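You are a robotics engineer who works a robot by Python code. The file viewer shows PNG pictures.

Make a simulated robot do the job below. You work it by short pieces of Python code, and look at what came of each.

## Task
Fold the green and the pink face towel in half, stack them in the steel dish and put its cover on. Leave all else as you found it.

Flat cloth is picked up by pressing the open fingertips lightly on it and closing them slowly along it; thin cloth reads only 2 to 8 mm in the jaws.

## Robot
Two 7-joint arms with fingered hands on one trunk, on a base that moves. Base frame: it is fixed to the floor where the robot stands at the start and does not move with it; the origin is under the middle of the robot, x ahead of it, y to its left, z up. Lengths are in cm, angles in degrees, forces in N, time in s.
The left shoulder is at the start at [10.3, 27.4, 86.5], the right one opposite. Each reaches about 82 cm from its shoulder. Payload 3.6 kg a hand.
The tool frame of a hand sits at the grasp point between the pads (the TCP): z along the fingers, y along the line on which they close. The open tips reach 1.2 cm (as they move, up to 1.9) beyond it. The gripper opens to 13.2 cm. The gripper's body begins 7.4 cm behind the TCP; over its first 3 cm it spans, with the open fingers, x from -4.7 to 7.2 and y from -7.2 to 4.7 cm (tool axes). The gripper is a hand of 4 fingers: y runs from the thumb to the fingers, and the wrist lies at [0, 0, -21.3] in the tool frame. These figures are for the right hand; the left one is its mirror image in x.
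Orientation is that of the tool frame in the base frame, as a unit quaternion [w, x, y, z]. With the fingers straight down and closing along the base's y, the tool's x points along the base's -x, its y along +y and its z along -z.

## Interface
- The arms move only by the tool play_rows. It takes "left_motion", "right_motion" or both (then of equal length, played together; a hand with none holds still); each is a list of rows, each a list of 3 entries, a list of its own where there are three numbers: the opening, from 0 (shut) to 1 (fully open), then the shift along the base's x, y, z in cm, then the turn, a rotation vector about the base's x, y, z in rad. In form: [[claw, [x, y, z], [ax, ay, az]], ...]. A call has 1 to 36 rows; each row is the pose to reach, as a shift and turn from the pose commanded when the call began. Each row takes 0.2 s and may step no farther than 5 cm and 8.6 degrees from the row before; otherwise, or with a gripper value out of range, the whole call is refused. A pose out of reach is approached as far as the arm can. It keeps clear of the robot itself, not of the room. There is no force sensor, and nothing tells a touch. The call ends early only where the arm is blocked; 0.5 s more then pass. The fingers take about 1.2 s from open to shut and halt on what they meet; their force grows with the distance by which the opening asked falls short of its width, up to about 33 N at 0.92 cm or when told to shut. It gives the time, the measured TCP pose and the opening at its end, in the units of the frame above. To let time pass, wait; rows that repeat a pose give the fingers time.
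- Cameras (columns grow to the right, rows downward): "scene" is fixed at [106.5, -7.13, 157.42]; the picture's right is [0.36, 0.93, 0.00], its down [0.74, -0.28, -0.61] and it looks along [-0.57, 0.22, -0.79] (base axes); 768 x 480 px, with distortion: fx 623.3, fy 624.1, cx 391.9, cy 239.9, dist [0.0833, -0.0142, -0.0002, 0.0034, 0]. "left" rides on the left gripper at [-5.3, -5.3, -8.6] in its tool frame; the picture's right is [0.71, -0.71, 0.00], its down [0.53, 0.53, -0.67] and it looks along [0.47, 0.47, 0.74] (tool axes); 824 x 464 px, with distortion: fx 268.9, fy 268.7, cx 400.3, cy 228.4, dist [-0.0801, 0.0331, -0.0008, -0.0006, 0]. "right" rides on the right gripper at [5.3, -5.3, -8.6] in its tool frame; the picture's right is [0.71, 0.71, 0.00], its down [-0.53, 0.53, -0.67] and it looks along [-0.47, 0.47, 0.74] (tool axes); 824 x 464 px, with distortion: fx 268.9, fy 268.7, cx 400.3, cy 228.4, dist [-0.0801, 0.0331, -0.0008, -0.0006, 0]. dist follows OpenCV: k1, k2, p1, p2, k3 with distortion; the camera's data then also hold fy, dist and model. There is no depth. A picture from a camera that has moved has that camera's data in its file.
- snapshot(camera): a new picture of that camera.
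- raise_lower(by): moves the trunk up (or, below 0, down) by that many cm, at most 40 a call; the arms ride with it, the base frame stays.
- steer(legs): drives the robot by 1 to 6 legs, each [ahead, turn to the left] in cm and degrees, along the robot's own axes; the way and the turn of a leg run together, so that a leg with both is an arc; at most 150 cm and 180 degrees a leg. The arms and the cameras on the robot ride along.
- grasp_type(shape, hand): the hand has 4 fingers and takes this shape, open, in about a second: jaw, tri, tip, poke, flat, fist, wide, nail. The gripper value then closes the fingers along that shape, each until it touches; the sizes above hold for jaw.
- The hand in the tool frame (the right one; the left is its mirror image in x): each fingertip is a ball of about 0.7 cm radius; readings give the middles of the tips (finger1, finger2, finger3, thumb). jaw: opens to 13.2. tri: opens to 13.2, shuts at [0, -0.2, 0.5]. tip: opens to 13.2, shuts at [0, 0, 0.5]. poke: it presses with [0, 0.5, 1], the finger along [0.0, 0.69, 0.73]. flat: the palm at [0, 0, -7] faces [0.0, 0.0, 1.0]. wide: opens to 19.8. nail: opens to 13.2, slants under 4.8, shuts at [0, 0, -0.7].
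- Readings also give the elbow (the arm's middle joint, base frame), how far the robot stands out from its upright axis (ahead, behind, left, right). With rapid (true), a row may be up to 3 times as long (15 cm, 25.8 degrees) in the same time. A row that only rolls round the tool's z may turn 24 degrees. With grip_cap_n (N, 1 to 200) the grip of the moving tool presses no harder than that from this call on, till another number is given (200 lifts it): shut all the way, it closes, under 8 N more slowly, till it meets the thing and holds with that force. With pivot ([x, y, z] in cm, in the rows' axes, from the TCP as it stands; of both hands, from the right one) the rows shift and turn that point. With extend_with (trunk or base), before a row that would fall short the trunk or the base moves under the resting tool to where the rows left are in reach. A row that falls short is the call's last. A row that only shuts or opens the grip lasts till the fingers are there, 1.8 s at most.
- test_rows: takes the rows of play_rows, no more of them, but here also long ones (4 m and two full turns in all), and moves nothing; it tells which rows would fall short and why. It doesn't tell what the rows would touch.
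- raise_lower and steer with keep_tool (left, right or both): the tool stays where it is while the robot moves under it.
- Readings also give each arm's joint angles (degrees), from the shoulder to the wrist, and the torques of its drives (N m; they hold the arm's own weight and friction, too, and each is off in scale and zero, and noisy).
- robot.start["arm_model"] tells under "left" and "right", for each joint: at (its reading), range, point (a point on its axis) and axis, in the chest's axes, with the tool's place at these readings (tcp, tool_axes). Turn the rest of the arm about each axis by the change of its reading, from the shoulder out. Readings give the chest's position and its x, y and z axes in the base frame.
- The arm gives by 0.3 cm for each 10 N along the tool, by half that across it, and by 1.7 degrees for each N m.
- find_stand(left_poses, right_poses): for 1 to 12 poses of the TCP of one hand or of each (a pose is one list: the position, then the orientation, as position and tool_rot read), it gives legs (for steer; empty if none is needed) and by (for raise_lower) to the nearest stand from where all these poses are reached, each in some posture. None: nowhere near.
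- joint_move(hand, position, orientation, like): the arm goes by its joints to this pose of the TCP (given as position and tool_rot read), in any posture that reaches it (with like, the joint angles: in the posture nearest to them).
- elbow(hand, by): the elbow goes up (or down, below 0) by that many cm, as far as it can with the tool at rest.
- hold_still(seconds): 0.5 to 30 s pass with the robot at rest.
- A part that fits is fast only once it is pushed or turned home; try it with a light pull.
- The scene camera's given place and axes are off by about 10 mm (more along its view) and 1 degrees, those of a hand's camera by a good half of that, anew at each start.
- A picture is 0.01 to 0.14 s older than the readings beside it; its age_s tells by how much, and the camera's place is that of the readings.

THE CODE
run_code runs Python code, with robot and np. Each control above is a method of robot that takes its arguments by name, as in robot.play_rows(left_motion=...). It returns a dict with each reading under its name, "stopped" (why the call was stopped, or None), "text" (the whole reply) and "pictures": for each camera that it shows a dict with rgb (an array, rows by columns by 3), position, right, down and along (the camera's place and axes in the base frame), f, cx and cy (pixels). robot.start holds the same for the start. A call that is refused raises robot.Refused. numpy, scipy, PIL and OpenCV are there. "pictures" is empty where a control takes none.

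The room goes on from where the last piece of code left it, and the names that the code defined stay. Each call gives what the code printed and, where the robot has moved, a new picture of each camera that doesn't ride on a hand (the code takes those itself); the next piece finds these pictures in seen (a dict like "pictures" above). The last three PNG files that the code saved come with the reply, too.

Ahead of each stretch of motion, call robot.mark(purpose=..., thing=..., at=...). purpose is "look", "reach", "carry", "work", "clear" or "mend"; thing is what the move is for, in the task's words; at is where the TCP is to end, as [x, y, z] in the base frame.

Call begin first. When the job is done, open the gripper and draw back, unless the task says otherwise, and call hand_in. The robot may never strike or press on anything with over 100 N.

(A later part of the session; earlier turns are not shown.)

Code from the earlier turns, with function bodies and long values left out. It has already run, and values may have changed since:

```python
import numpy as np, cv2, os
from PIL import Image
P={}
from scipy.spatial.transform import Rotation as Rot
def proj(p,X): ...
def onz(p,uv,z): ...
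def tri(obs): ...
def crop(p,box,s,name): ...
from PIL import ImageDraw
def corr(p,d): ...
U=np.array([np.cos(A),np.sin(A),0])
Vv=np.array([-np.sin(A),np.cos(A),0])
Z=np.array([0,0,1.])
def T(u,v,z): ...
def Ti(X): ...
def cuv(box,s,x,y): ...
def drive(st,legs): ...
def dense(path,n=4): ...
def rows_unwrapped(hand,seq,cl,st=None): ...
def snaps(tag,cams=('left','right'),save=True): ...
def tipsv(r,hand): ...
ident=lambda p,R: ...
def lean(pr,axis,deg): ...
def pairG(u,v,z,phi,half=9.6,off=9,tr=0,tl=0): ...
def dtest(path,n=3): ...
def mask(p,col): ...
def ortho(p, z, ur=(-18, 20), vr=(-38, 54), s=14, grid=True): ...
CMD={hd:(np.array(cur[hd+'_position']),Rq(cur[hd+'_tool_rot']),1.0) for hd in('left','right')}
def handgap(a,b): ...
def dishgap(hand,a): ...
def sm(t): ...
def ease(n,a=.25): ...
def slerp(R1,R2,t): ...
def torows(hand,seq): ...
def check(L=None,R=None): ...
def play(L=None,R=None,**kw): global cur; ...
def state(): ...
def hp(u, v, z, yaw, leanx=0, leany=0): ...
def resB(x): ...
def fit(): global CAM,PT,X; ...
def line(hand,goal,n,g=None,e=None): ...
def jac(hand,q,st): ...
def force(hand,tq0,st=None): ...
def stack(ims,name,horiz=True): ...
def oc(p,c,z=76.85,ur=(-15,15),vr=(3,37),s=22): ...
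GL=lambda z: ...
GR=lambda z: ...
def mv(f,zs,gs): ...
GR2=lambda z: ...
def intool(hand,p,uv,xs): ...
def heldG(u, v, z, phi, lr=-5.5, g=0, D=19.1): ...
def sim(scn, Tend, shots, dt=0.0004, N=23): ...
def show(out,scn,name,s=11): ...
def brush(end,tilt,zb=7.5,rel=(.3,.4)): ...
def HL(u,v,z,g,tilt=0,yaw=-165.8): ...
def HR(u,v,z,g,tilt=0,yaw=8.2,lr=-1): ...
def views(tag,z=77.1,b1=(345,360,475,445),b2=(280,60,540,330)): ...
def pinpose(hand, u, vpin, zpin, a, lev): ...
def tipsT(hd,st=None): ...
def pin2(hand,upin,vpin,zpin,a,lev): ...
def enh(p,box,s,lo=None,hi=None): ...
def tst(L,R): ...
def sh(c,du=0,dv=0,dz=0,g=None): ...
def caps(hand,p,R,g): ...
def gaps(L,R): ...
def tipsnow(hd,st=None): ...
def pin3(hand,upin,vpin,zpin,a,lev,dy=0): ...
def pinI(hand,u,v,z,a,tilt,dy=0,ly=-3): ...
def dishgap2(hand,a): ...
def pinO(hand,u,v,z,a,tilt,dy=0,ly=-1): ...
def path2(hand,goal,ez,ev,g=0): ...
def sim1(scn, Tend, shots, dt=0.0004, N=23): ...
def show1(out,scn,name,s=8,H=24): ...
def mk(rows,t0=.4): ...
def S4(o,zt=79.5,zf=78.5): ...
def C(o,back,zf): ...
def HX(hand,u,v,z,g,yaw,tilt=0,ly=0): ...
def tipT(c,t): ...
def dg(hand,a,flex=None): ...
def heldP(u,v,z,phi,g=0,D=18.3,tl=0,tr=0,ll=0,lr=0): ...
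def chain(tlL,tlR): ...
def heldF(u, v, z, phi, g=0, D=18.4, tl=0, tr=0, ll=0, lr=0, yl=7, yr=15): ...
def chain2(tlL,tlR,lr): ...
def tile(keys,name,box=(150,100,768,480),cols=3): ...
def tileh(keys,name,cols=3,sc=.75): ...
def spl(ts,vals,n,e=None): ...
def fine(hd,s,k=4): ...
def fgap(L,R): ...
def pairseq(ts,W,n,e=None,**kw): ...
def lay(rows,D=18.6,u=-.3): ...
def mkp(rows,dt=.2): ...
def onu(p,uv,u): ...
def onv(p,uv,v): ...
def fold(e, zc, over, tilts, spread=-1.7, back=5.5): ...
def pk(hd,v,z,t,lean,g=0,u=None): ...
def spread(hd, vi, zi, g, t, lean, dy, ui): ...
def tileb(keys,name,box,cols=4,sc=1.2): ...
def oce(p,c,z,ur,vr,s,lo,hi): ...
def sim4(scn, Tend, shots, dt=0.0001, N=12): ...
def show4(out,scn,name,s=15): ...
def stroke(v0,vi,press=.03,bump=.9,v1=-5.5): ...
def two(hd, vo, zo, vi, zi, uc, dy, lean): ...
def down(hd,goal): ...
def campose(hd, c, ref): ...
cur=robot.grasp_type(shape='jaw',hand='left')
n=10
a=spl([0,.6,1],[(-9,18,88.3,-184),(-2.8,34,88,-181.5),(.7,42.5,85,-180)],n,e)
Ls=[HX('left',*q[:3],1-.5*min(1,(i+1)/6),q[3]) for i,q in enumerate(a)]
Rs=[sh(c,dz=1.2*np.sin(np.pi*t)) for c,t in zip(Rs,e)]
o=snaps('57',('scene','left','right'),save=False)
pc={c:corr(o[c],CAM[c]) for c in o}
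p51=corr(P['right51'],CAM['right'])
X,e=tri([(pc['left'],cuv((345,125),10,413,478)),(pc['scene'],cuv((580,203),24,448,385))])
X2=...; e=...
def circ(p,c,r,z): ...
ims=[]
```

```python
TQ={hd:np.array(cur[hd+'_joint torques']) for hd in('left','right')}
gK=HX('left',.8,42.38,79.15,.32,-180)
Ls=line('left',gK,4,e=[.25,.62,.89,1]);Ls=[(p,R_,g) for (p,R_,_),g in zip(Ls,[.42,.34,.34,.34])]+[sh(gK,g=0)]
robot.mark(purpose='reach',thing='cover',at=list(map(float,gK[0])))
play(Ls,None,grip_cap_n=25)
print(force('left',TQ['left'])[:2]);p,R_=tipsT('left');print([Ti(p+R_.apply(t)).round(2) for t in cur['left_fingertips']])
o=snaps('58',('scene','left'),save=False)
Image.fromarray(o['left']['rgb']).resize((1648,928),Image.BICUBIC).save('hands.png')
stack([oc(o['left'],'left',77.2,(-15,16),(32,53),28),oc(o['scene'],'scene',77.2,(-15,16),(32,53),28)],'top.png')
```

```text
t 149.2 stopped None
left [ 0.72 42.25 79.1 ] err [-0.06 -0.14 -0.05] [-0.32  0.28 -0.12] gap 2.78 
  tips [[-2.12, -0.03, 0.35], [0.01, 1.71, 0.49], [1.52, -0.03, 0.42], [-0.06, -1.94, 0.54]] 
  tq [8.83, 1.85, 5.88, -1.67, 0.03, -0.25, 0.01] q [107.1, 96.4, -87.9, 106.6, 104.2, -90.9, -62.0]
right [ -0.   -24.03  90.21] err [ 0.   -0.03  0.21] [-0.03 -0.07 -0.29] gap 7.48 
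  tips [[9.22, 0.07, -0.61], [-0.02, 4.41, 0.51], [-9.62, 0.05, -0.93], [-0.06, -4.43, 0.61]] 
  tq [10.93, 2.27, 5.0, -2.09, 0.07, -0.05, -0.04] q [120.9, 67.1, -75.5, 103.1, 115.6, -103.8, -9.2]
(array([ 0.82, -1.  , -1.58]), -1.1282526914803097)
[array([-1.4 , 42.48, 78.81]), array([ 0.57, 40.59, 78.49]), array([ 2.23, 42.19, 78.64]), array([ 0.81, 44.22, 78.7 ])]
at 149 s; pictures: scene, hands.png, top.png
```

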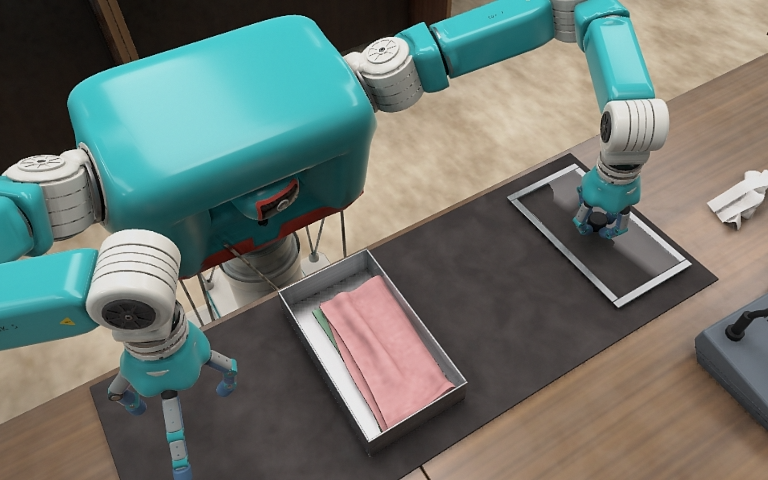

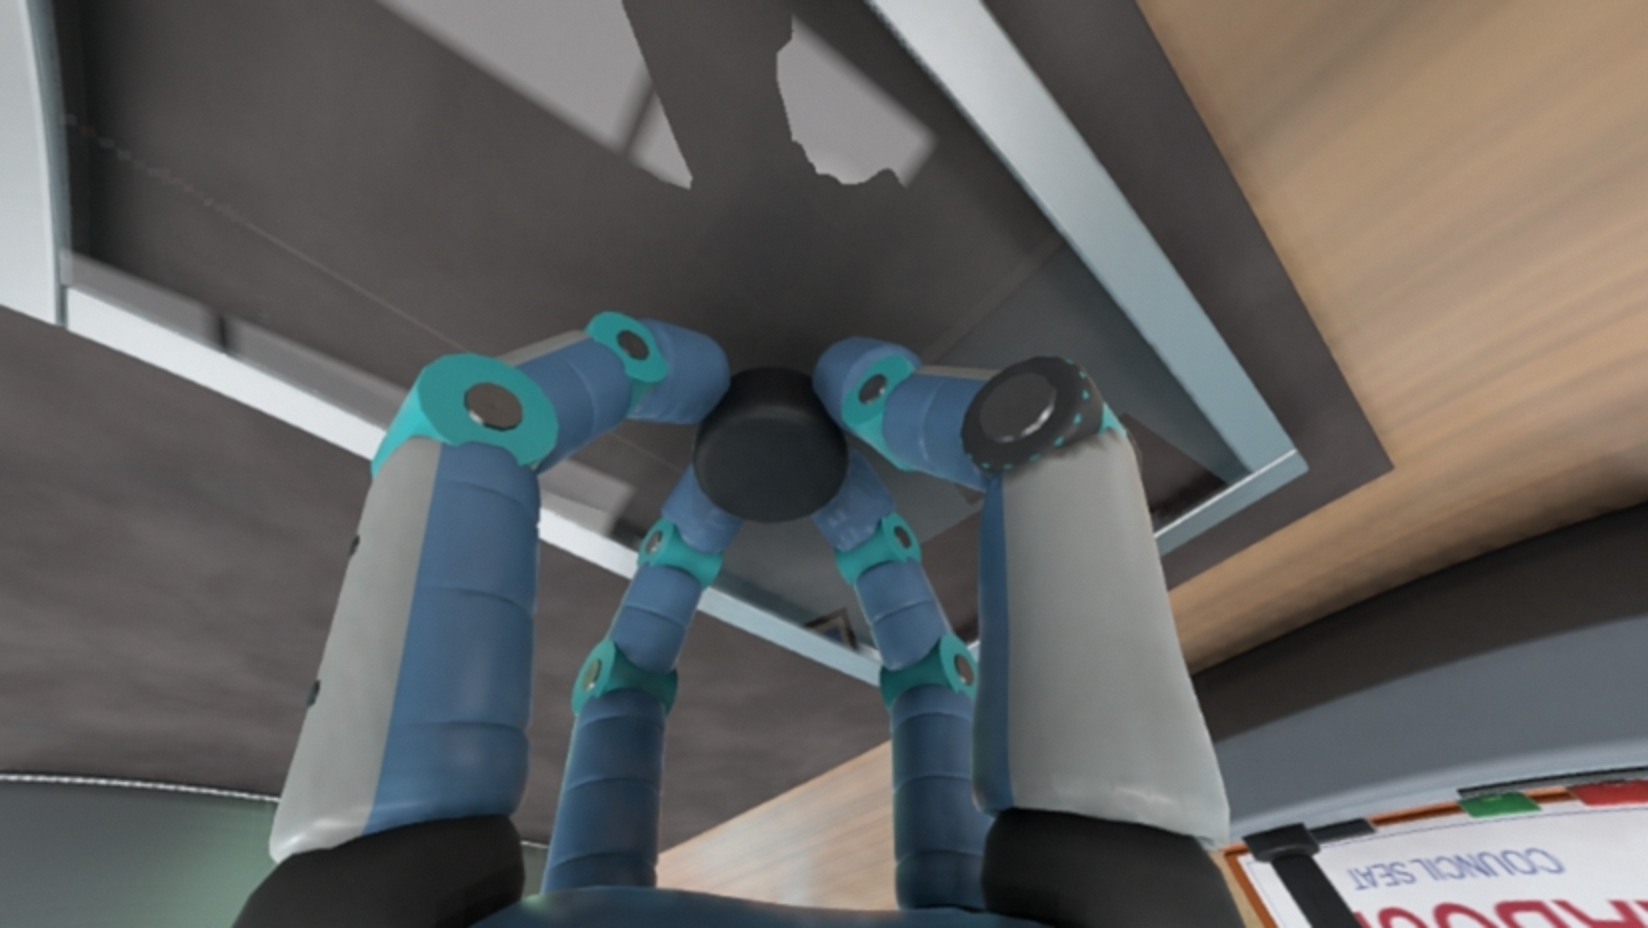

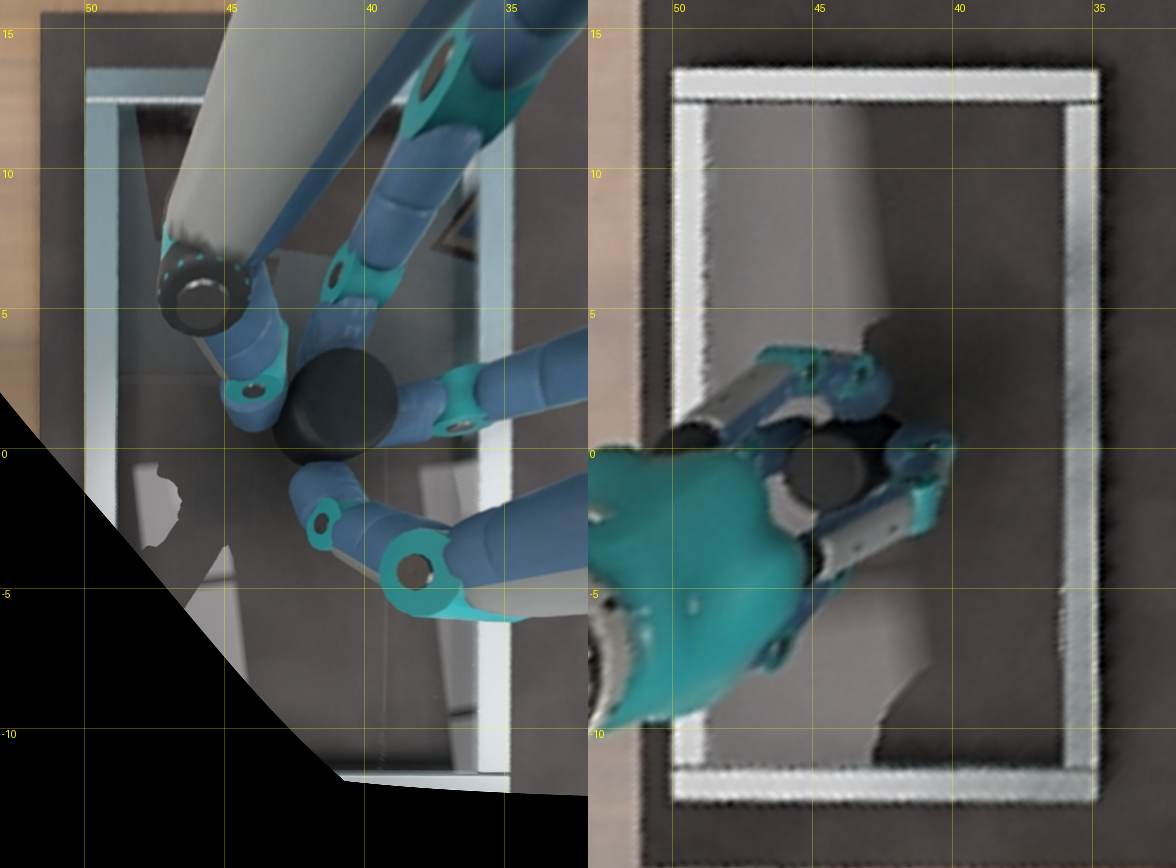

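```python
n=18;e=ease(n,.25)
W=[(.8,42.38,79.15),(.8,42,82.5),(.7,37,86.4),(.5,21,87.4),(.35,5,87),(.3,.2,86),(.3,-.1,85.2)]
a=spl([0,.075,.2,.52,.85,.965,1],W,n,e)
Ls=[HX('left',*q,0,-180) for q in a];check(Ls,None);print(np.round(a,1).tolist())
robot.mark(purpose='carry',thing='cover',at=list(map(float,T(.3,-.1,83.6))))
play(Ls,None)
o=snaps('59',('scene','left','right'),save=False)
stack([Image.fromarray(o['left']['rgb']),Image.fromarray(o['right']['rgb'])],'hands.png',False)
crop(o['scene'],(270,230,490,470),5,'z.png')
```

```text
left step 3.53 0.0 dish gap [9.  9.  9.  9.  9.  9.  9.  9.  9.  9.  8.  5.7 4.3 4.5 5.4 5.3 4.9 4.6]
hand gap [53.9 53.6 52.9 50.  46.8 43.5 40.  36.5 33.  29.7 26.3 23.  19.7 16.6
 13.6 11.7 11.2 11.2]
every row is in reach
[[0.8, 42.4, 80.0], [0.8, 42.2, 81.5], [0.8, 41.6, 83.4], [0.7, 38.9, 85.7], [0.7, 35.7, 86.6], [0.6, 32.4, 86.9], [0.6, 29.0, 87.2], [0.5, 25.5, 87.3], [0.5, 22.0, 87.4], [0.5, 18.6, 87.4], [0.4, 15.3, 87.4], [0.4, 11.9, 87.3], [0.4, 8.6, 87.2], [0.4, 5.5, 87.0], [0.3, 2.4, 86.7], [0.3, 0.5, 86.2], [0.3, -0.0, 85.7], [0.3, -0.1, 85.2]]
t 153.3 stopped None
left [ 0.19 -0.22 85.31] err [-0.08 -0.14  0.11] [-0.08  0.18 -0.13] gap 2.72 
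  tips [[-2.99, -0.01, 0.48], [-0.02, 1.07, 0.34], [0.75, -0.04, 0.2], [0.01, -1.57, 0.34]] 
  tq [14.87, 5.19, 6.31, -1.95, 0.04, -0.12, 0.02] q [126.4, 34.0, -82.1, 85.9, 116.8, -93.8, -15.9]
right [ -0.01 -24.04  90.21] err [-0.01 -0.04  0.21] [-0.03 -0.07 -0.29] gap 7.48 
  tips [[9.22, 0.07, -0.61], [-0.02, 4.41, 0.51], [-9.62, 0.05, -0.93], [-0.06, -4.43, 0.61]] 
  tq [10.92, 1.88, 5.14, -2.05, 0.05, -0.08, 0.0] q [121.6, 67.2, -76.4, 103.1, 115.9, -103.3, -9.4]
at 153 s; pictures: scene, hands.png, z.png
```

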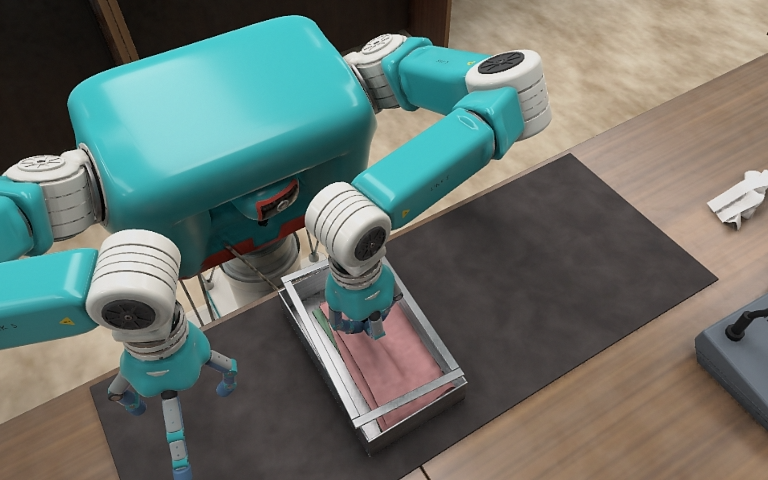

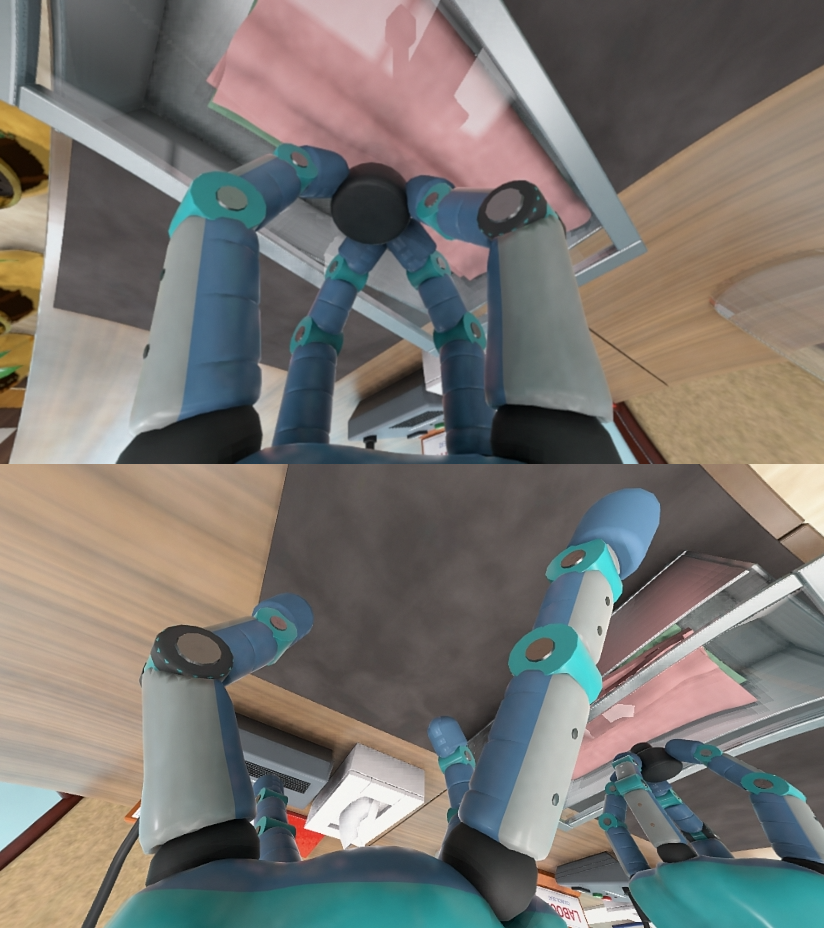

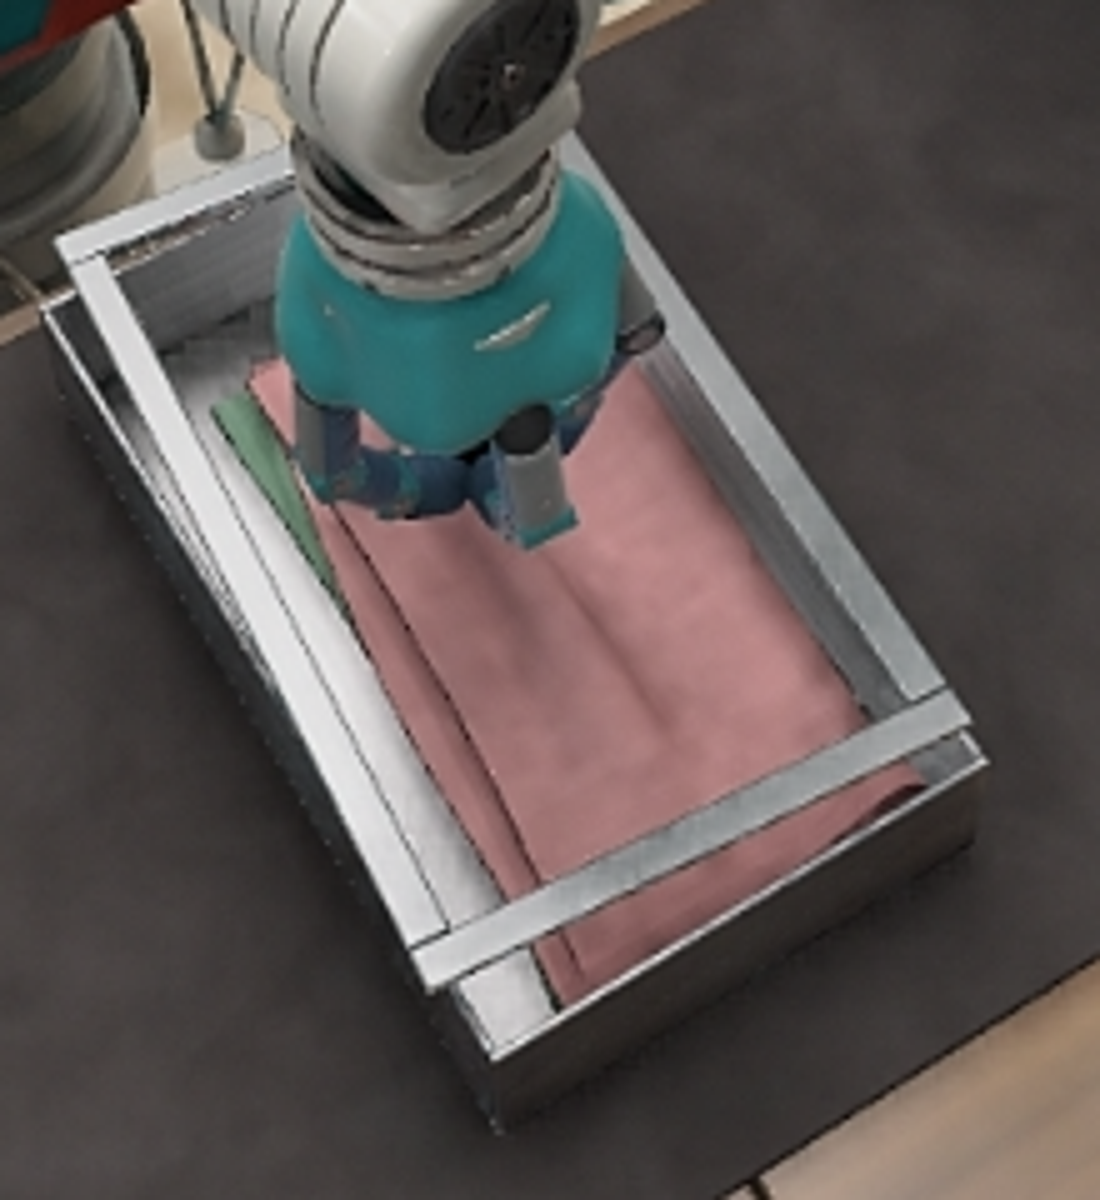

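```python
pc={c:corr(o[c],CAM[c]) for c in o}
stack([enh(o['scene'],(272,265,312,305),14,20,230),enh(o['scene'],(345,405,385,445),14,20,230),enh(o['scene'],(438,355,478,395),14,20,230)],'z.png')
stack([enh(o['left'],(0,50,80,130),7,20,220),enh(o['left'],(580,210,660,290),7,20,220),enh(o['left'],(395,300,475,380),7,20,220)],'z2.png')
stack([enh(o['right'],(724,70,824,170),8,20,250),enh(o['right'],(540,290,640,390),8,20,250)],'z3.png')
```

```text
at 153 s; pictures: z.png, z2.png, z3.png
```

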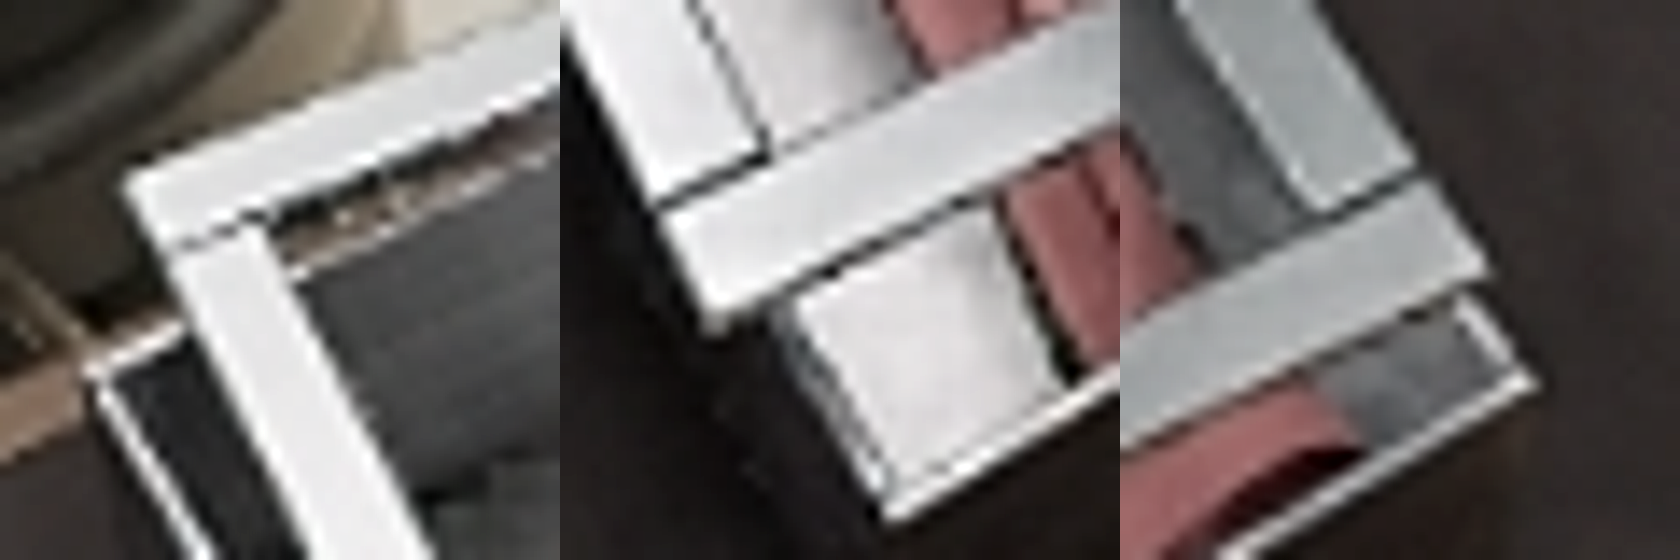

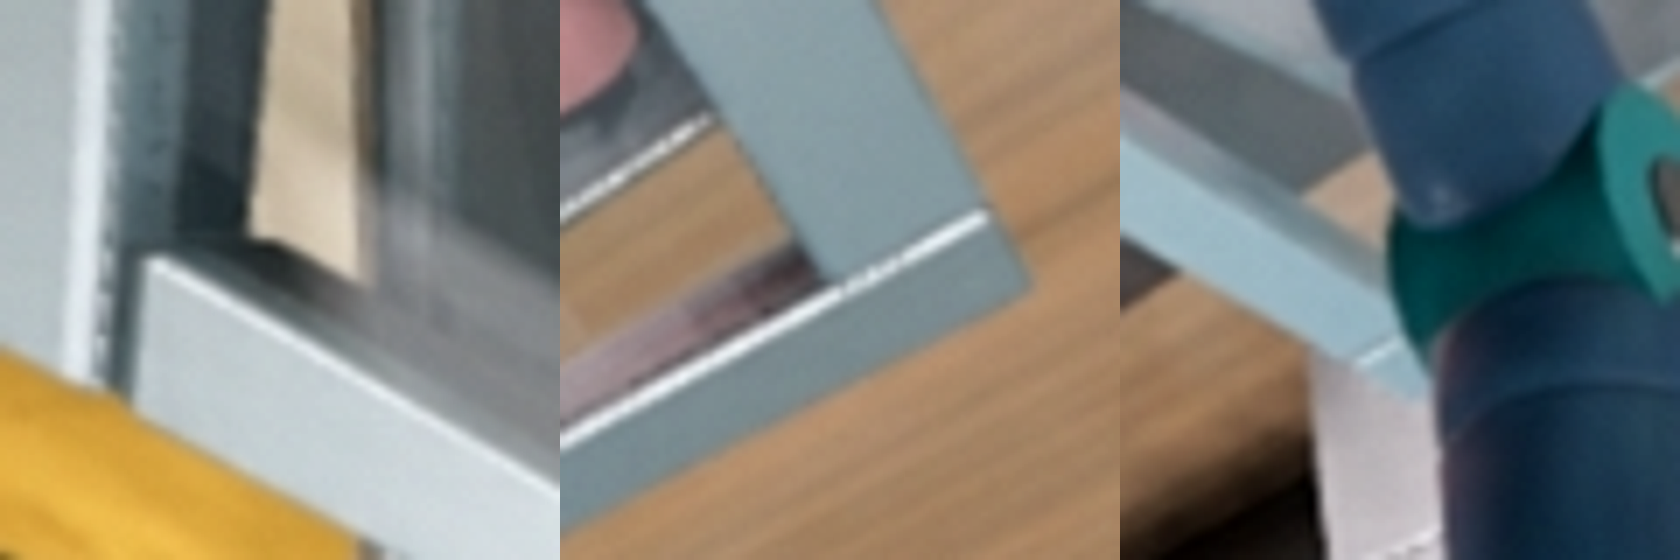

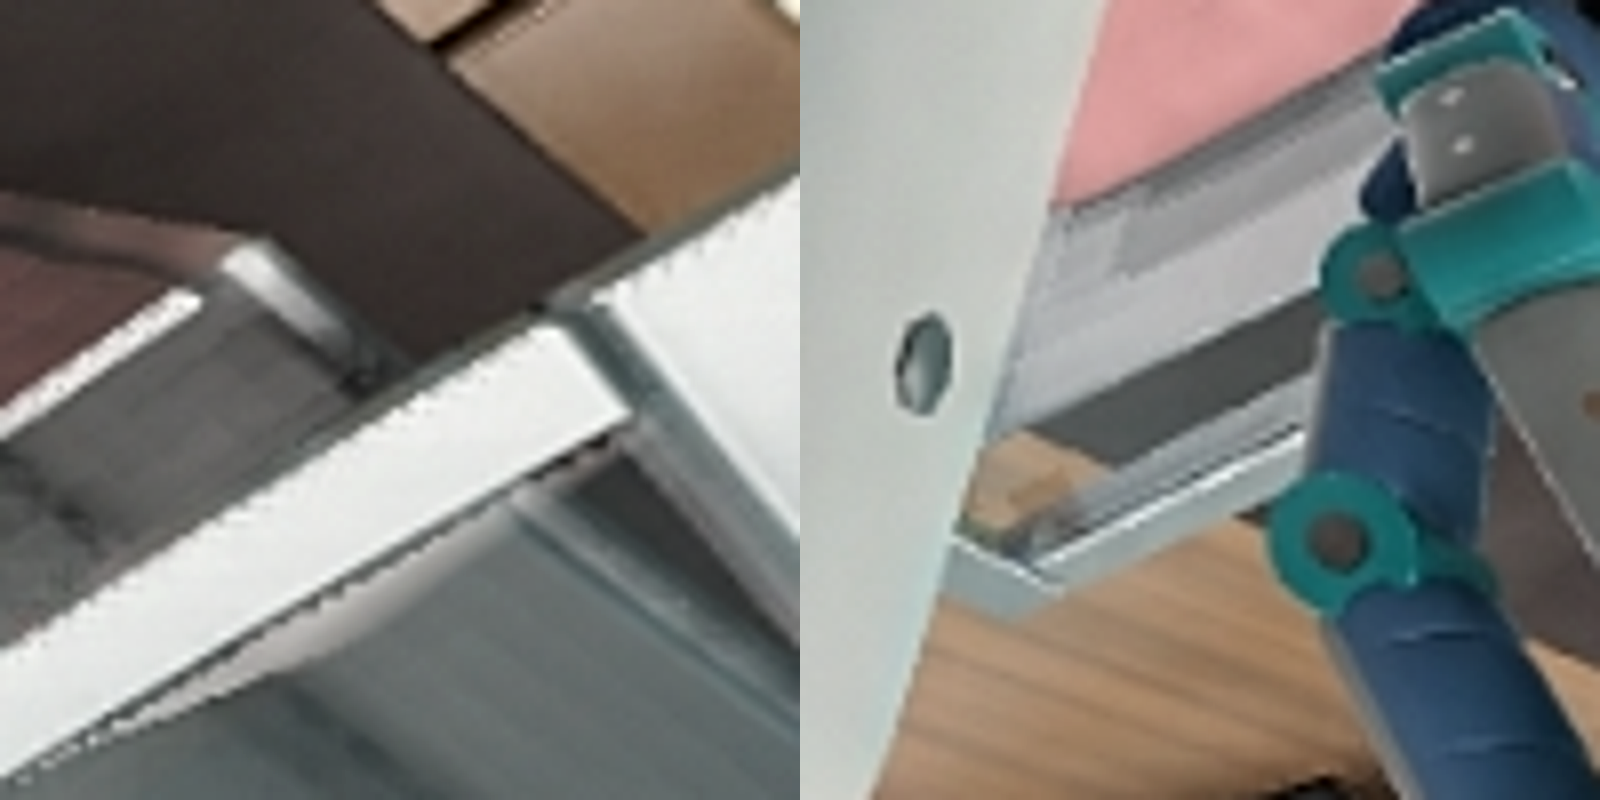

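```python
from scipy.optimize import least_squares
a_,b_,j_=13.05,7.65,11.87
obs=[('scene',cuv((272,265),14,122,185),(-a_,-b_,0)),('scene',cuv((345,405),14,152,318),(a_,-b_,0)),('scene',cuv((438,355),14,370,270),(a_,b_,0)),
('scene',cuv((345,405),14,97,212),(j_,-b_,0)),('scene',cuv((438,355),14,302,174),(j_,b_,0)),('scene',cuv((272,265),14,166,245),(-j_,-b_,0)),
('left',cuv((580,210),7,472,288),(a_,b_,0)),('left',cuv((580,210),7,430,215),(j_,b_,0)),('left',cuv((0,50),7,70,382),(-j_,-b_,0)),('left',cuv((395,300),7,228,367),(j_,-b_,0)),
('right',cuv((724,70),8,595,298),(-j_,-b_,0)),('right',cuv((540,290),8,205,618),(a_,b_,0))]
Bm=np.array([U,Vv,Z]).T
def cpts(x,pts): return np.array([T(*x[:3])+Bm@Rot.from_rotvec(np.radians(x[3:6])).apply(p) for p in pts])
def fitc(obs,pc,x0):
    f=lambda x:np.concatenate([proj(pc[c],cpts(x,[p]))[0]-np.array(q) for c,q,p in obs]);r=least_squares(f,x0);print(r.x.round(2),r.fun.round(1));return r.x
xc=fitc(obs,pc,[0,0,83,0,0,0])
print([Ti(q).round(2) for q in cpts(xc,[(-a_,-b_,0),(a_,-b_,0),(a_,b_,0),(-a_,b_,0),(0,0,2.64)])],proj(pc['left'],cpts(xc,[(0,0,2.64)])))
for c,q in(('scene',cuv((272,265),14,82,370)),('scene',cuv((345,405),14,330,525)),('scene',cuv((438,355),14,420,385)),('right',cuv((724,70),8,245,240))): print('rim',Ti(onz(pc[c],q,81.33)).round(2))
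```

```text
[-0.92  0.31 83.22  0.07 -4.17 -5.41] [ 0.3 -2.4 -1.6 -0.9  0.3 -0.6 -1.7 -1.6  0.3 -1.1 -0.1 -1.   0.3  0.5
 -0.2 -1.2  2.3  1.8 -2.5 -0.8  2.5  1.4  0.8 -0.5]
[array([-14.59,  -6.08,  82.24]), array([11.32, -8.54, 84.13]), array([12.76,  6.69, 84.2 ]), array([-13.15,   9.15,  82.31]), array([-1.11,  0.31, 85.85])] [[371.57 214.39]]
rim [-12.99  -7.49  81.33]
rim [12.89 -7.58 81.33]
rim [12.97  7.38 81.33]
rim [-13.1   -7.49  81.33]
at 153 s; pictures: none, as the robot has not moved
```

```python
def corrmove(xc,xt):
    Rc=Rot.from_rotvec(Bm@np.radians(xc[3:6]));Rt=Rot.from_rotvec(Bm@np.radians(xt[3:6]));D=Rt*Rc.inv()
    p,R_,g=CMD['left'];pm=np.array(cur['left_position'])
    return (p+(T(*xt[:3])+D.apply(pm-T(*xc[:3]))-pm),D*R_,g)
gC=corrmove(xc,np.array([-.04,-.08,82.75,0,0,-.15]));print(Ti(gC[0]))
p0,R0,_=CMD['left'];d=gC[0]-p0
Ls=[(p0+np.array([d[0]*b,d[1]*b,d[2]*a]),slerp(R0,gC[1],b),0) for a,b in zip([.05,.25,.6,1],[.25,.65,.92,1])]
check(Ls,None);play(Ls,None)
o=snaps('60',('scene','left','right'),save=False);pc={c:corr(o[c],CAM[c]) for c in o}
stack([enh(o['scene'],(270,265,310,305),14,20,230),enh(o['scene'],(350,415,390,455),14,20,230),enh(o['scene'],(440,355,480,395),14,20,230)],'z.png')
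stack([enh(o['left'],(0,50,80,130),7,20,220),enh(o['left'],(580,210,660,290),7,20,220),enh(o['left'],(395,300,475,380),7,20,220)],'z2.png')
stack([enh(o['right'],(724,70,824,170),8,20,250),enh(o['right'],(540,290,640,390),8,20,250)],'z3.png')
```

```text
[ 1.37 -0.37 84.64]
left step 0.46 2.7 dish gap [4.3 3.7 3.3 3.1]
hand gap [11.2 11.2 11.3 11.4]
every row is in reach
t 154.6 stopped None
left [ 1.29 -0.45 84.72] err [-0.06 -0.09  0.08] [-0.05 -0.14  0.06] gap 2.7 
  tips [[-2.99, -0.01, 0.48], [-0.02, 1.07, 0.34], [0.75, -0.04, 0.2], [0.01, -1.57, 0.34]] 
  tq [15.68, 5.5, 6.09, -1.97, 0.12, -0.12, 0.06] q [124.8, 31.8, -82.6, 79.3, 118.9, -95.6, -15.0]
right [ -0.   -24.04  90.2 ] err [ 0.   -0.04  0.2 ] [-0.03 -0.07 -0.29] gap 7.48 
  tips [[9.22, 0.07, -0.61], [-0.02, 4.41, 0.51], [-9.62, 0.05, -0.93], [-0.06, -4.43, 0.61]] 
  tq [10.82, 1.8, 4.65, -2.1, 0.05, -0.06, -0.03] q [121.6, 67.2, -76.4, 103.1, 115.9, -103.3, -9.4]
at 155 s; pictures: scene, z.png, z2.png, z3.png
```

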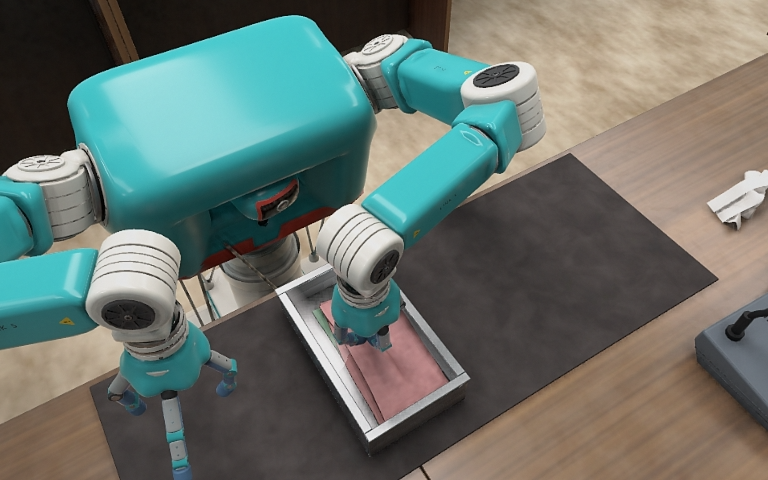

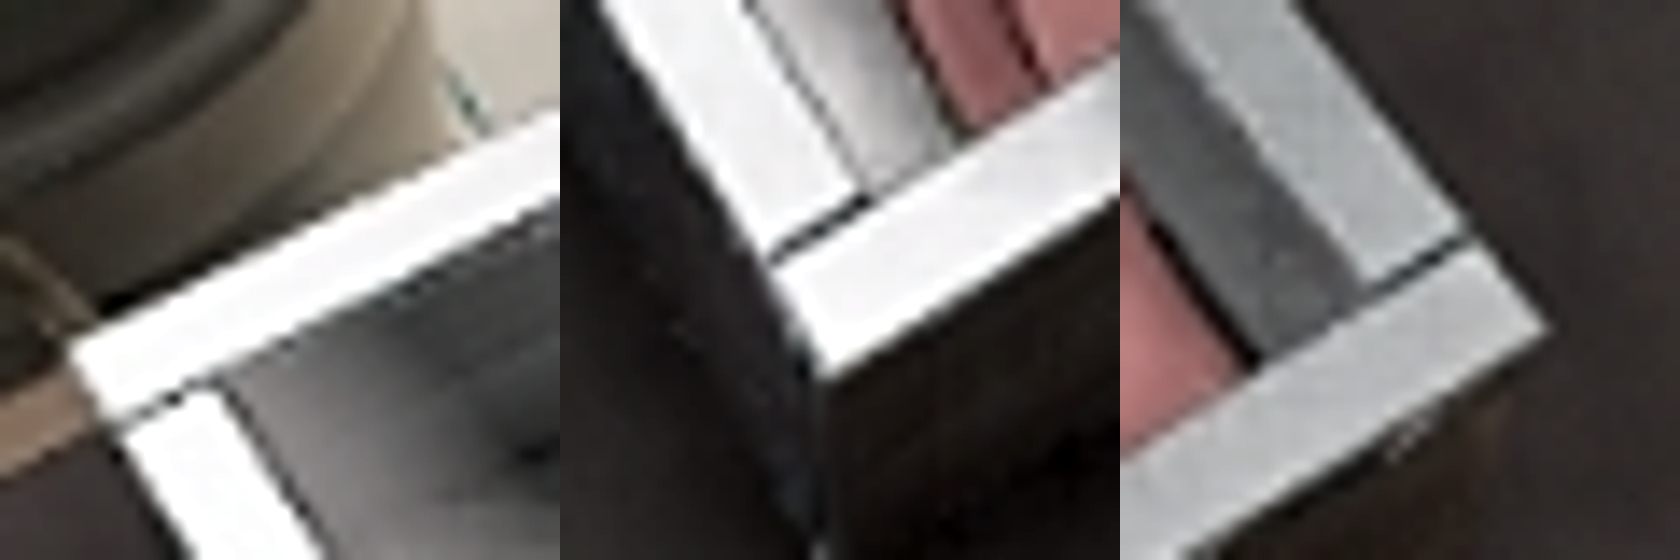

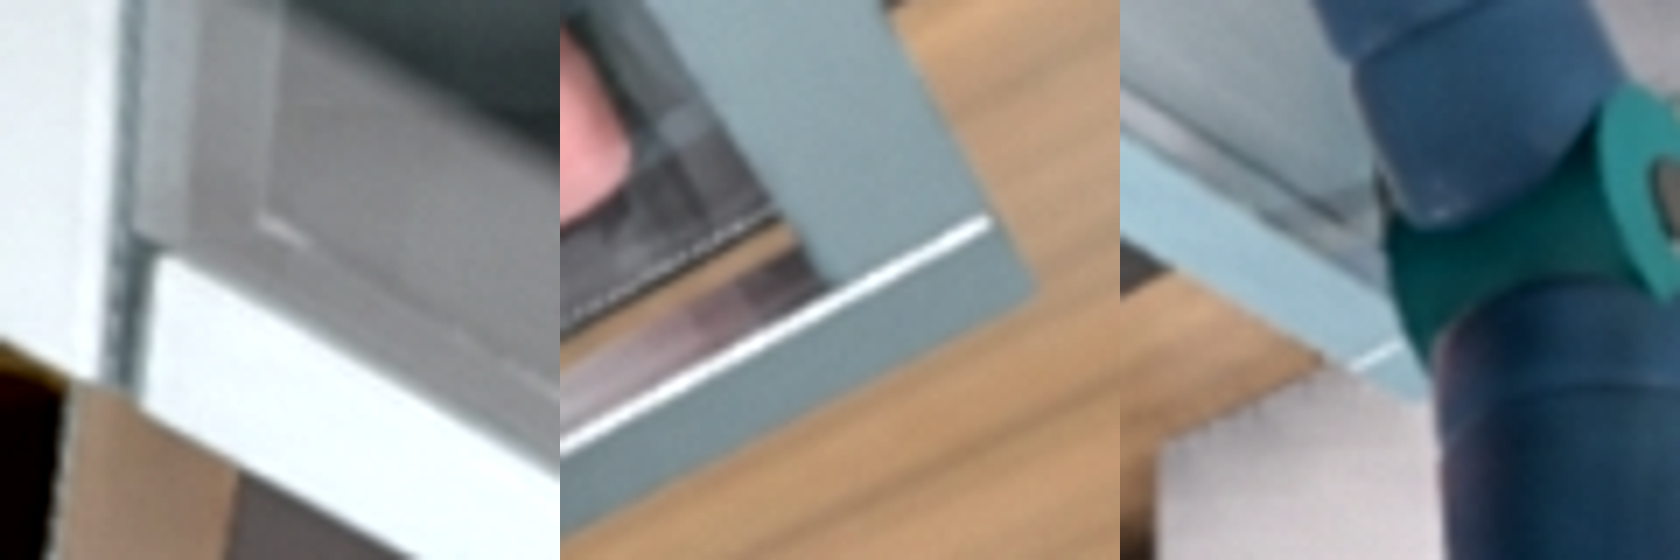

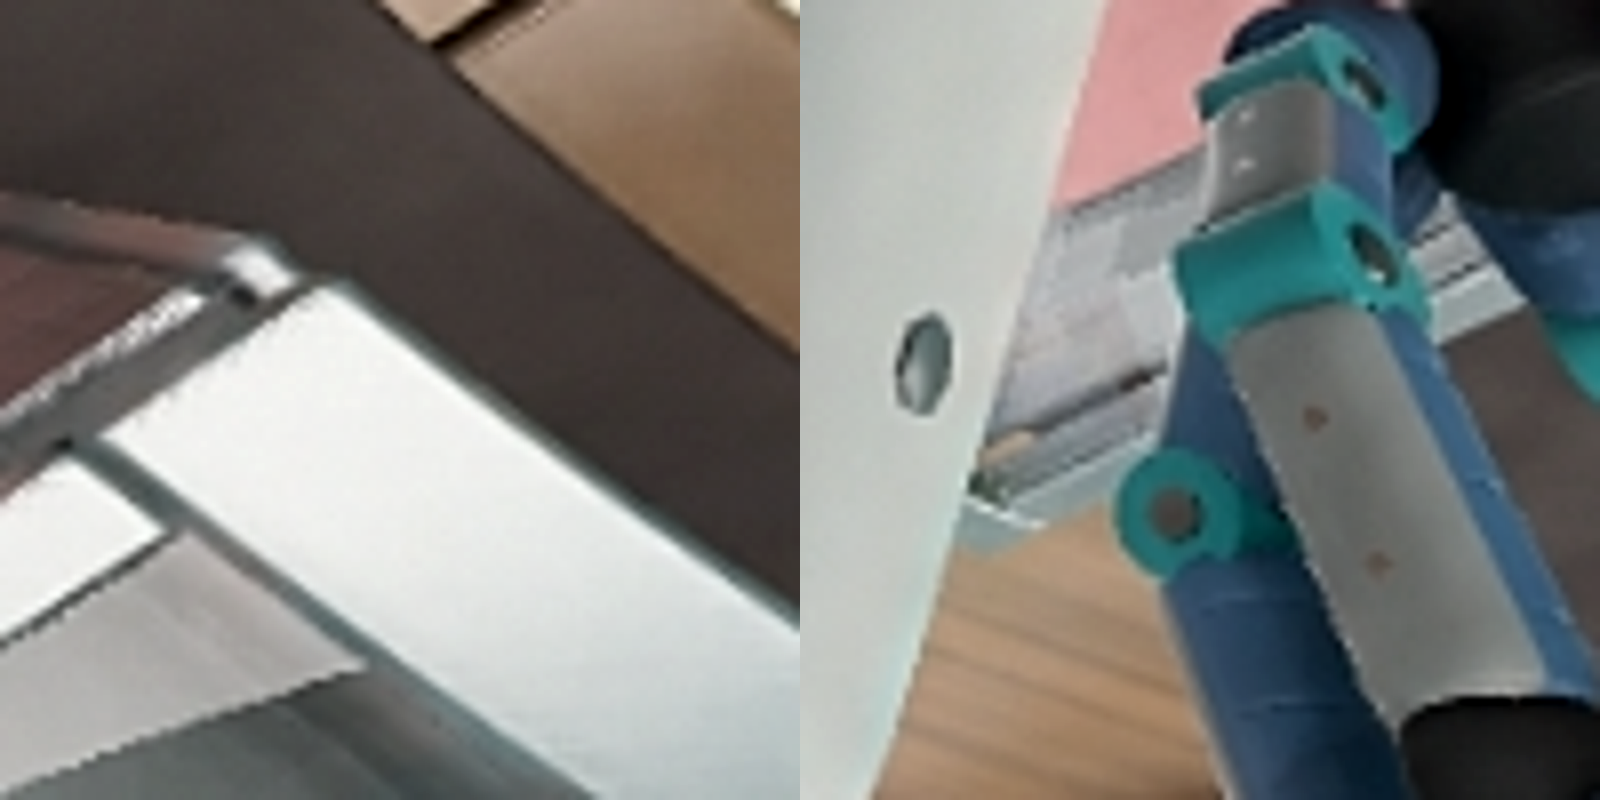

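```python
def P_(s,d): return (s[0]*(d[0] if s[2]==0 else d[2]),s[1]*d[1],0)
obs60=[('scene',cuv((270,265),14,65,350),(-1,-1,0)),('scene',cuv((270,265),14,113,420),(-1,-1,1)),('scene',cuv((350,415),14,268,378),(1,-1,0)),('scene',cuv((350,415),14,212,266),(1,-1,1)),
('scene',cuv((440,355),14,432,327),(1,1,0)),('scene',cuv((440,355),14,355,236),(1,1,1)),
('left',cuv((580,210),7,475,295),(1,1,0)),('left',cuv((580,210),7,434,224),(1,1,1)),('left',cuv((0,50),7,85,385),(-1,-1,1)),('left',cuv((395,300),7,232,374),(1,-1,1)),
('right',cuv((724,70),8,335,278),(-1,-1,0)),('right',cuv((724,70),8,100,437),(-1,-1,1)),('right',cuv((540,290),8,195,555),(1,1,0))]
f=lambda x:np.concatenate([proj(pc[c],cpts(x,[P_(s,x[6:9])]))[0]-np.array(q) for c,q,s in obs60])
r=least_squares(f,[0,0,82.7,0,0,0,13.05,7.65,11.87]);print(r.x.round(2),r.fun.round(1))
x60=r.x
for cams in(('scene','right'),('scene','left'),('left','right')):
    f=lambda x:np.concatenate([proj(pc[c],cpts(x,[P_(s,x60[6:9])]))[0]-np.array(q) for c,q,s in obs60 if c in cams])
    r=least_squares(f,x60[:6]);print(cams,r.x.round(2),np.abs(r.fun).max().round(1))
# the rim from the same cameras
p57={c:corr(P[c+'57'],CAM[c]) for c in('scene','right')}
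stack([enh(P['scene57'],(270,275,300,305),14,20,230),enh(P['scene57'],(355,425,385,455),14,20,230),enh(P['scene57'],(445,367,475,397),14,20,230),enh(P['scene57'],(352,237,382,267),14,20,230)],'z.png')
```

```text
[ 0.16 -0.09 82.55  0.13 -0.77  0.47 13.08  7.62 12.06] [ 0.5 -0.9  0.2 -0.9  0.7 -0.8  0.3  0.1  0.8 -0.5  1.4 -0.2 -0.2  0.6
 -0.2  0.2  0.8  1.2 -0.6 -0.1  0.1  0.2  1.6 -1.3  0.2 -1.1]
('scene', 'right') [ 0.21 -0.21 82.68  0.05 -0.86  0.51] 1.0
('scene', 'left') [ 0.12 -0.09 82.54  0.15 -0.82  0.48] 1.2
('left', 'right') [ 0.16 -0.06 82.55  0.03 -0.81  0.47] 1.7
at 155 s; pictures: z.png
```

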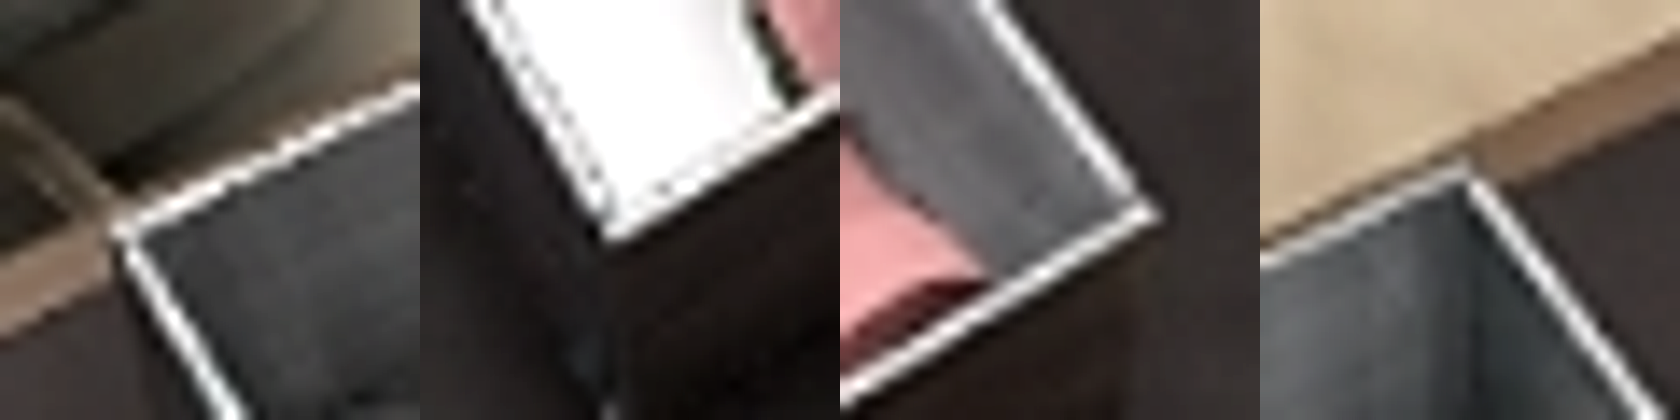

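```python
TQ={hd:np.array(cur[hd+'_joint torques']) for hd in('left','right')}
gA=corrmove(x60,np.array([-.04,-.08,82.4,0,0,-.15]));gA=sh(gA,du=-.04)
p0,R0,_=CMD['left']
Ls=[(p0+(gA[0]-p0)*np.array([.7,.7,.2]),slerp(R0,gA[1],.7),0),gA,sh(gA,dz=-.3),sh(gA,dz=-.65),sh(gA,dz=-.95)]
check(Ls,None);play(Ls,None);print(force('left',TQ['left'])[:2])
o=snaps('61',('scene','left','right'),save=False);pc={c:corr(o[c],CAM[c]) for c in o}
stack([enh(o['scene'],(270,265,310,305),14,20,230),enh(o['scene'],(350,415,390,455),14,20,230),enh(o['scene'],(440,355,480,395),14,20,230)],'z.png')
stack([enh(o['left'],(0,50,80,130),7,20,220),enh(o['left'],(580,210,660,290),7,20,220),enh(o['left'],(395,300,475,380),7,20,220)],'z2.png')
stack([enh(o['right'],(724,70,824,170),8,20,250),enh(o['right'],(540,290,640,390),8,20,250)],'z3.png')
```

```text
left step 0.35 0.7 dish gap [3.2 3.2 3.  2.9 2.8]
hand gap [11.4 11.4 11.4 11.5 11.5]
every row is in reach
t 156.2 stopped None
left [ 1.04 -0.6  83.72] err [-0.08 -0.24  0.19] [-0.03  0.28  0.16] gap 2.7 
  tips [[-2.99, -0.01, 0.48], [-0.02, 1.07, 0.34], [0.75, -0.04, 0.2], [0.01, -1.57, 0.34]] 
  tq [14.58, 5.25, 5.79, -1.69, 0.08, -0.09, 0.06] q [123.6, 31.6, -82.6, 80.0, 118.8, -95.2, -15.1]
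right [ -0.   -24.04  90.2 ] err [ 0.   -0.04  0.2 ] [-0.03 -0.07 -0.29] gap 7.48 
  tips [[9.22, 0.07, -0.61], [-0.02, 4.41, 0.51], [-9.62, 0.05, -0.93], [-0.06, -4.43, 0.61]] 
  tq [10.85, 1.61, 5.0, -1.92, 0.06, -0.08, -0.03] q [121.6, 67.2, -76.4, 103.1, 115.9, -103.3, -9.4]
(array([ 0.1 , -0.12,  2.14]), 2.177429778220237)
at 156 s; pictures: scene, z.png, z2.png, z3.png
```

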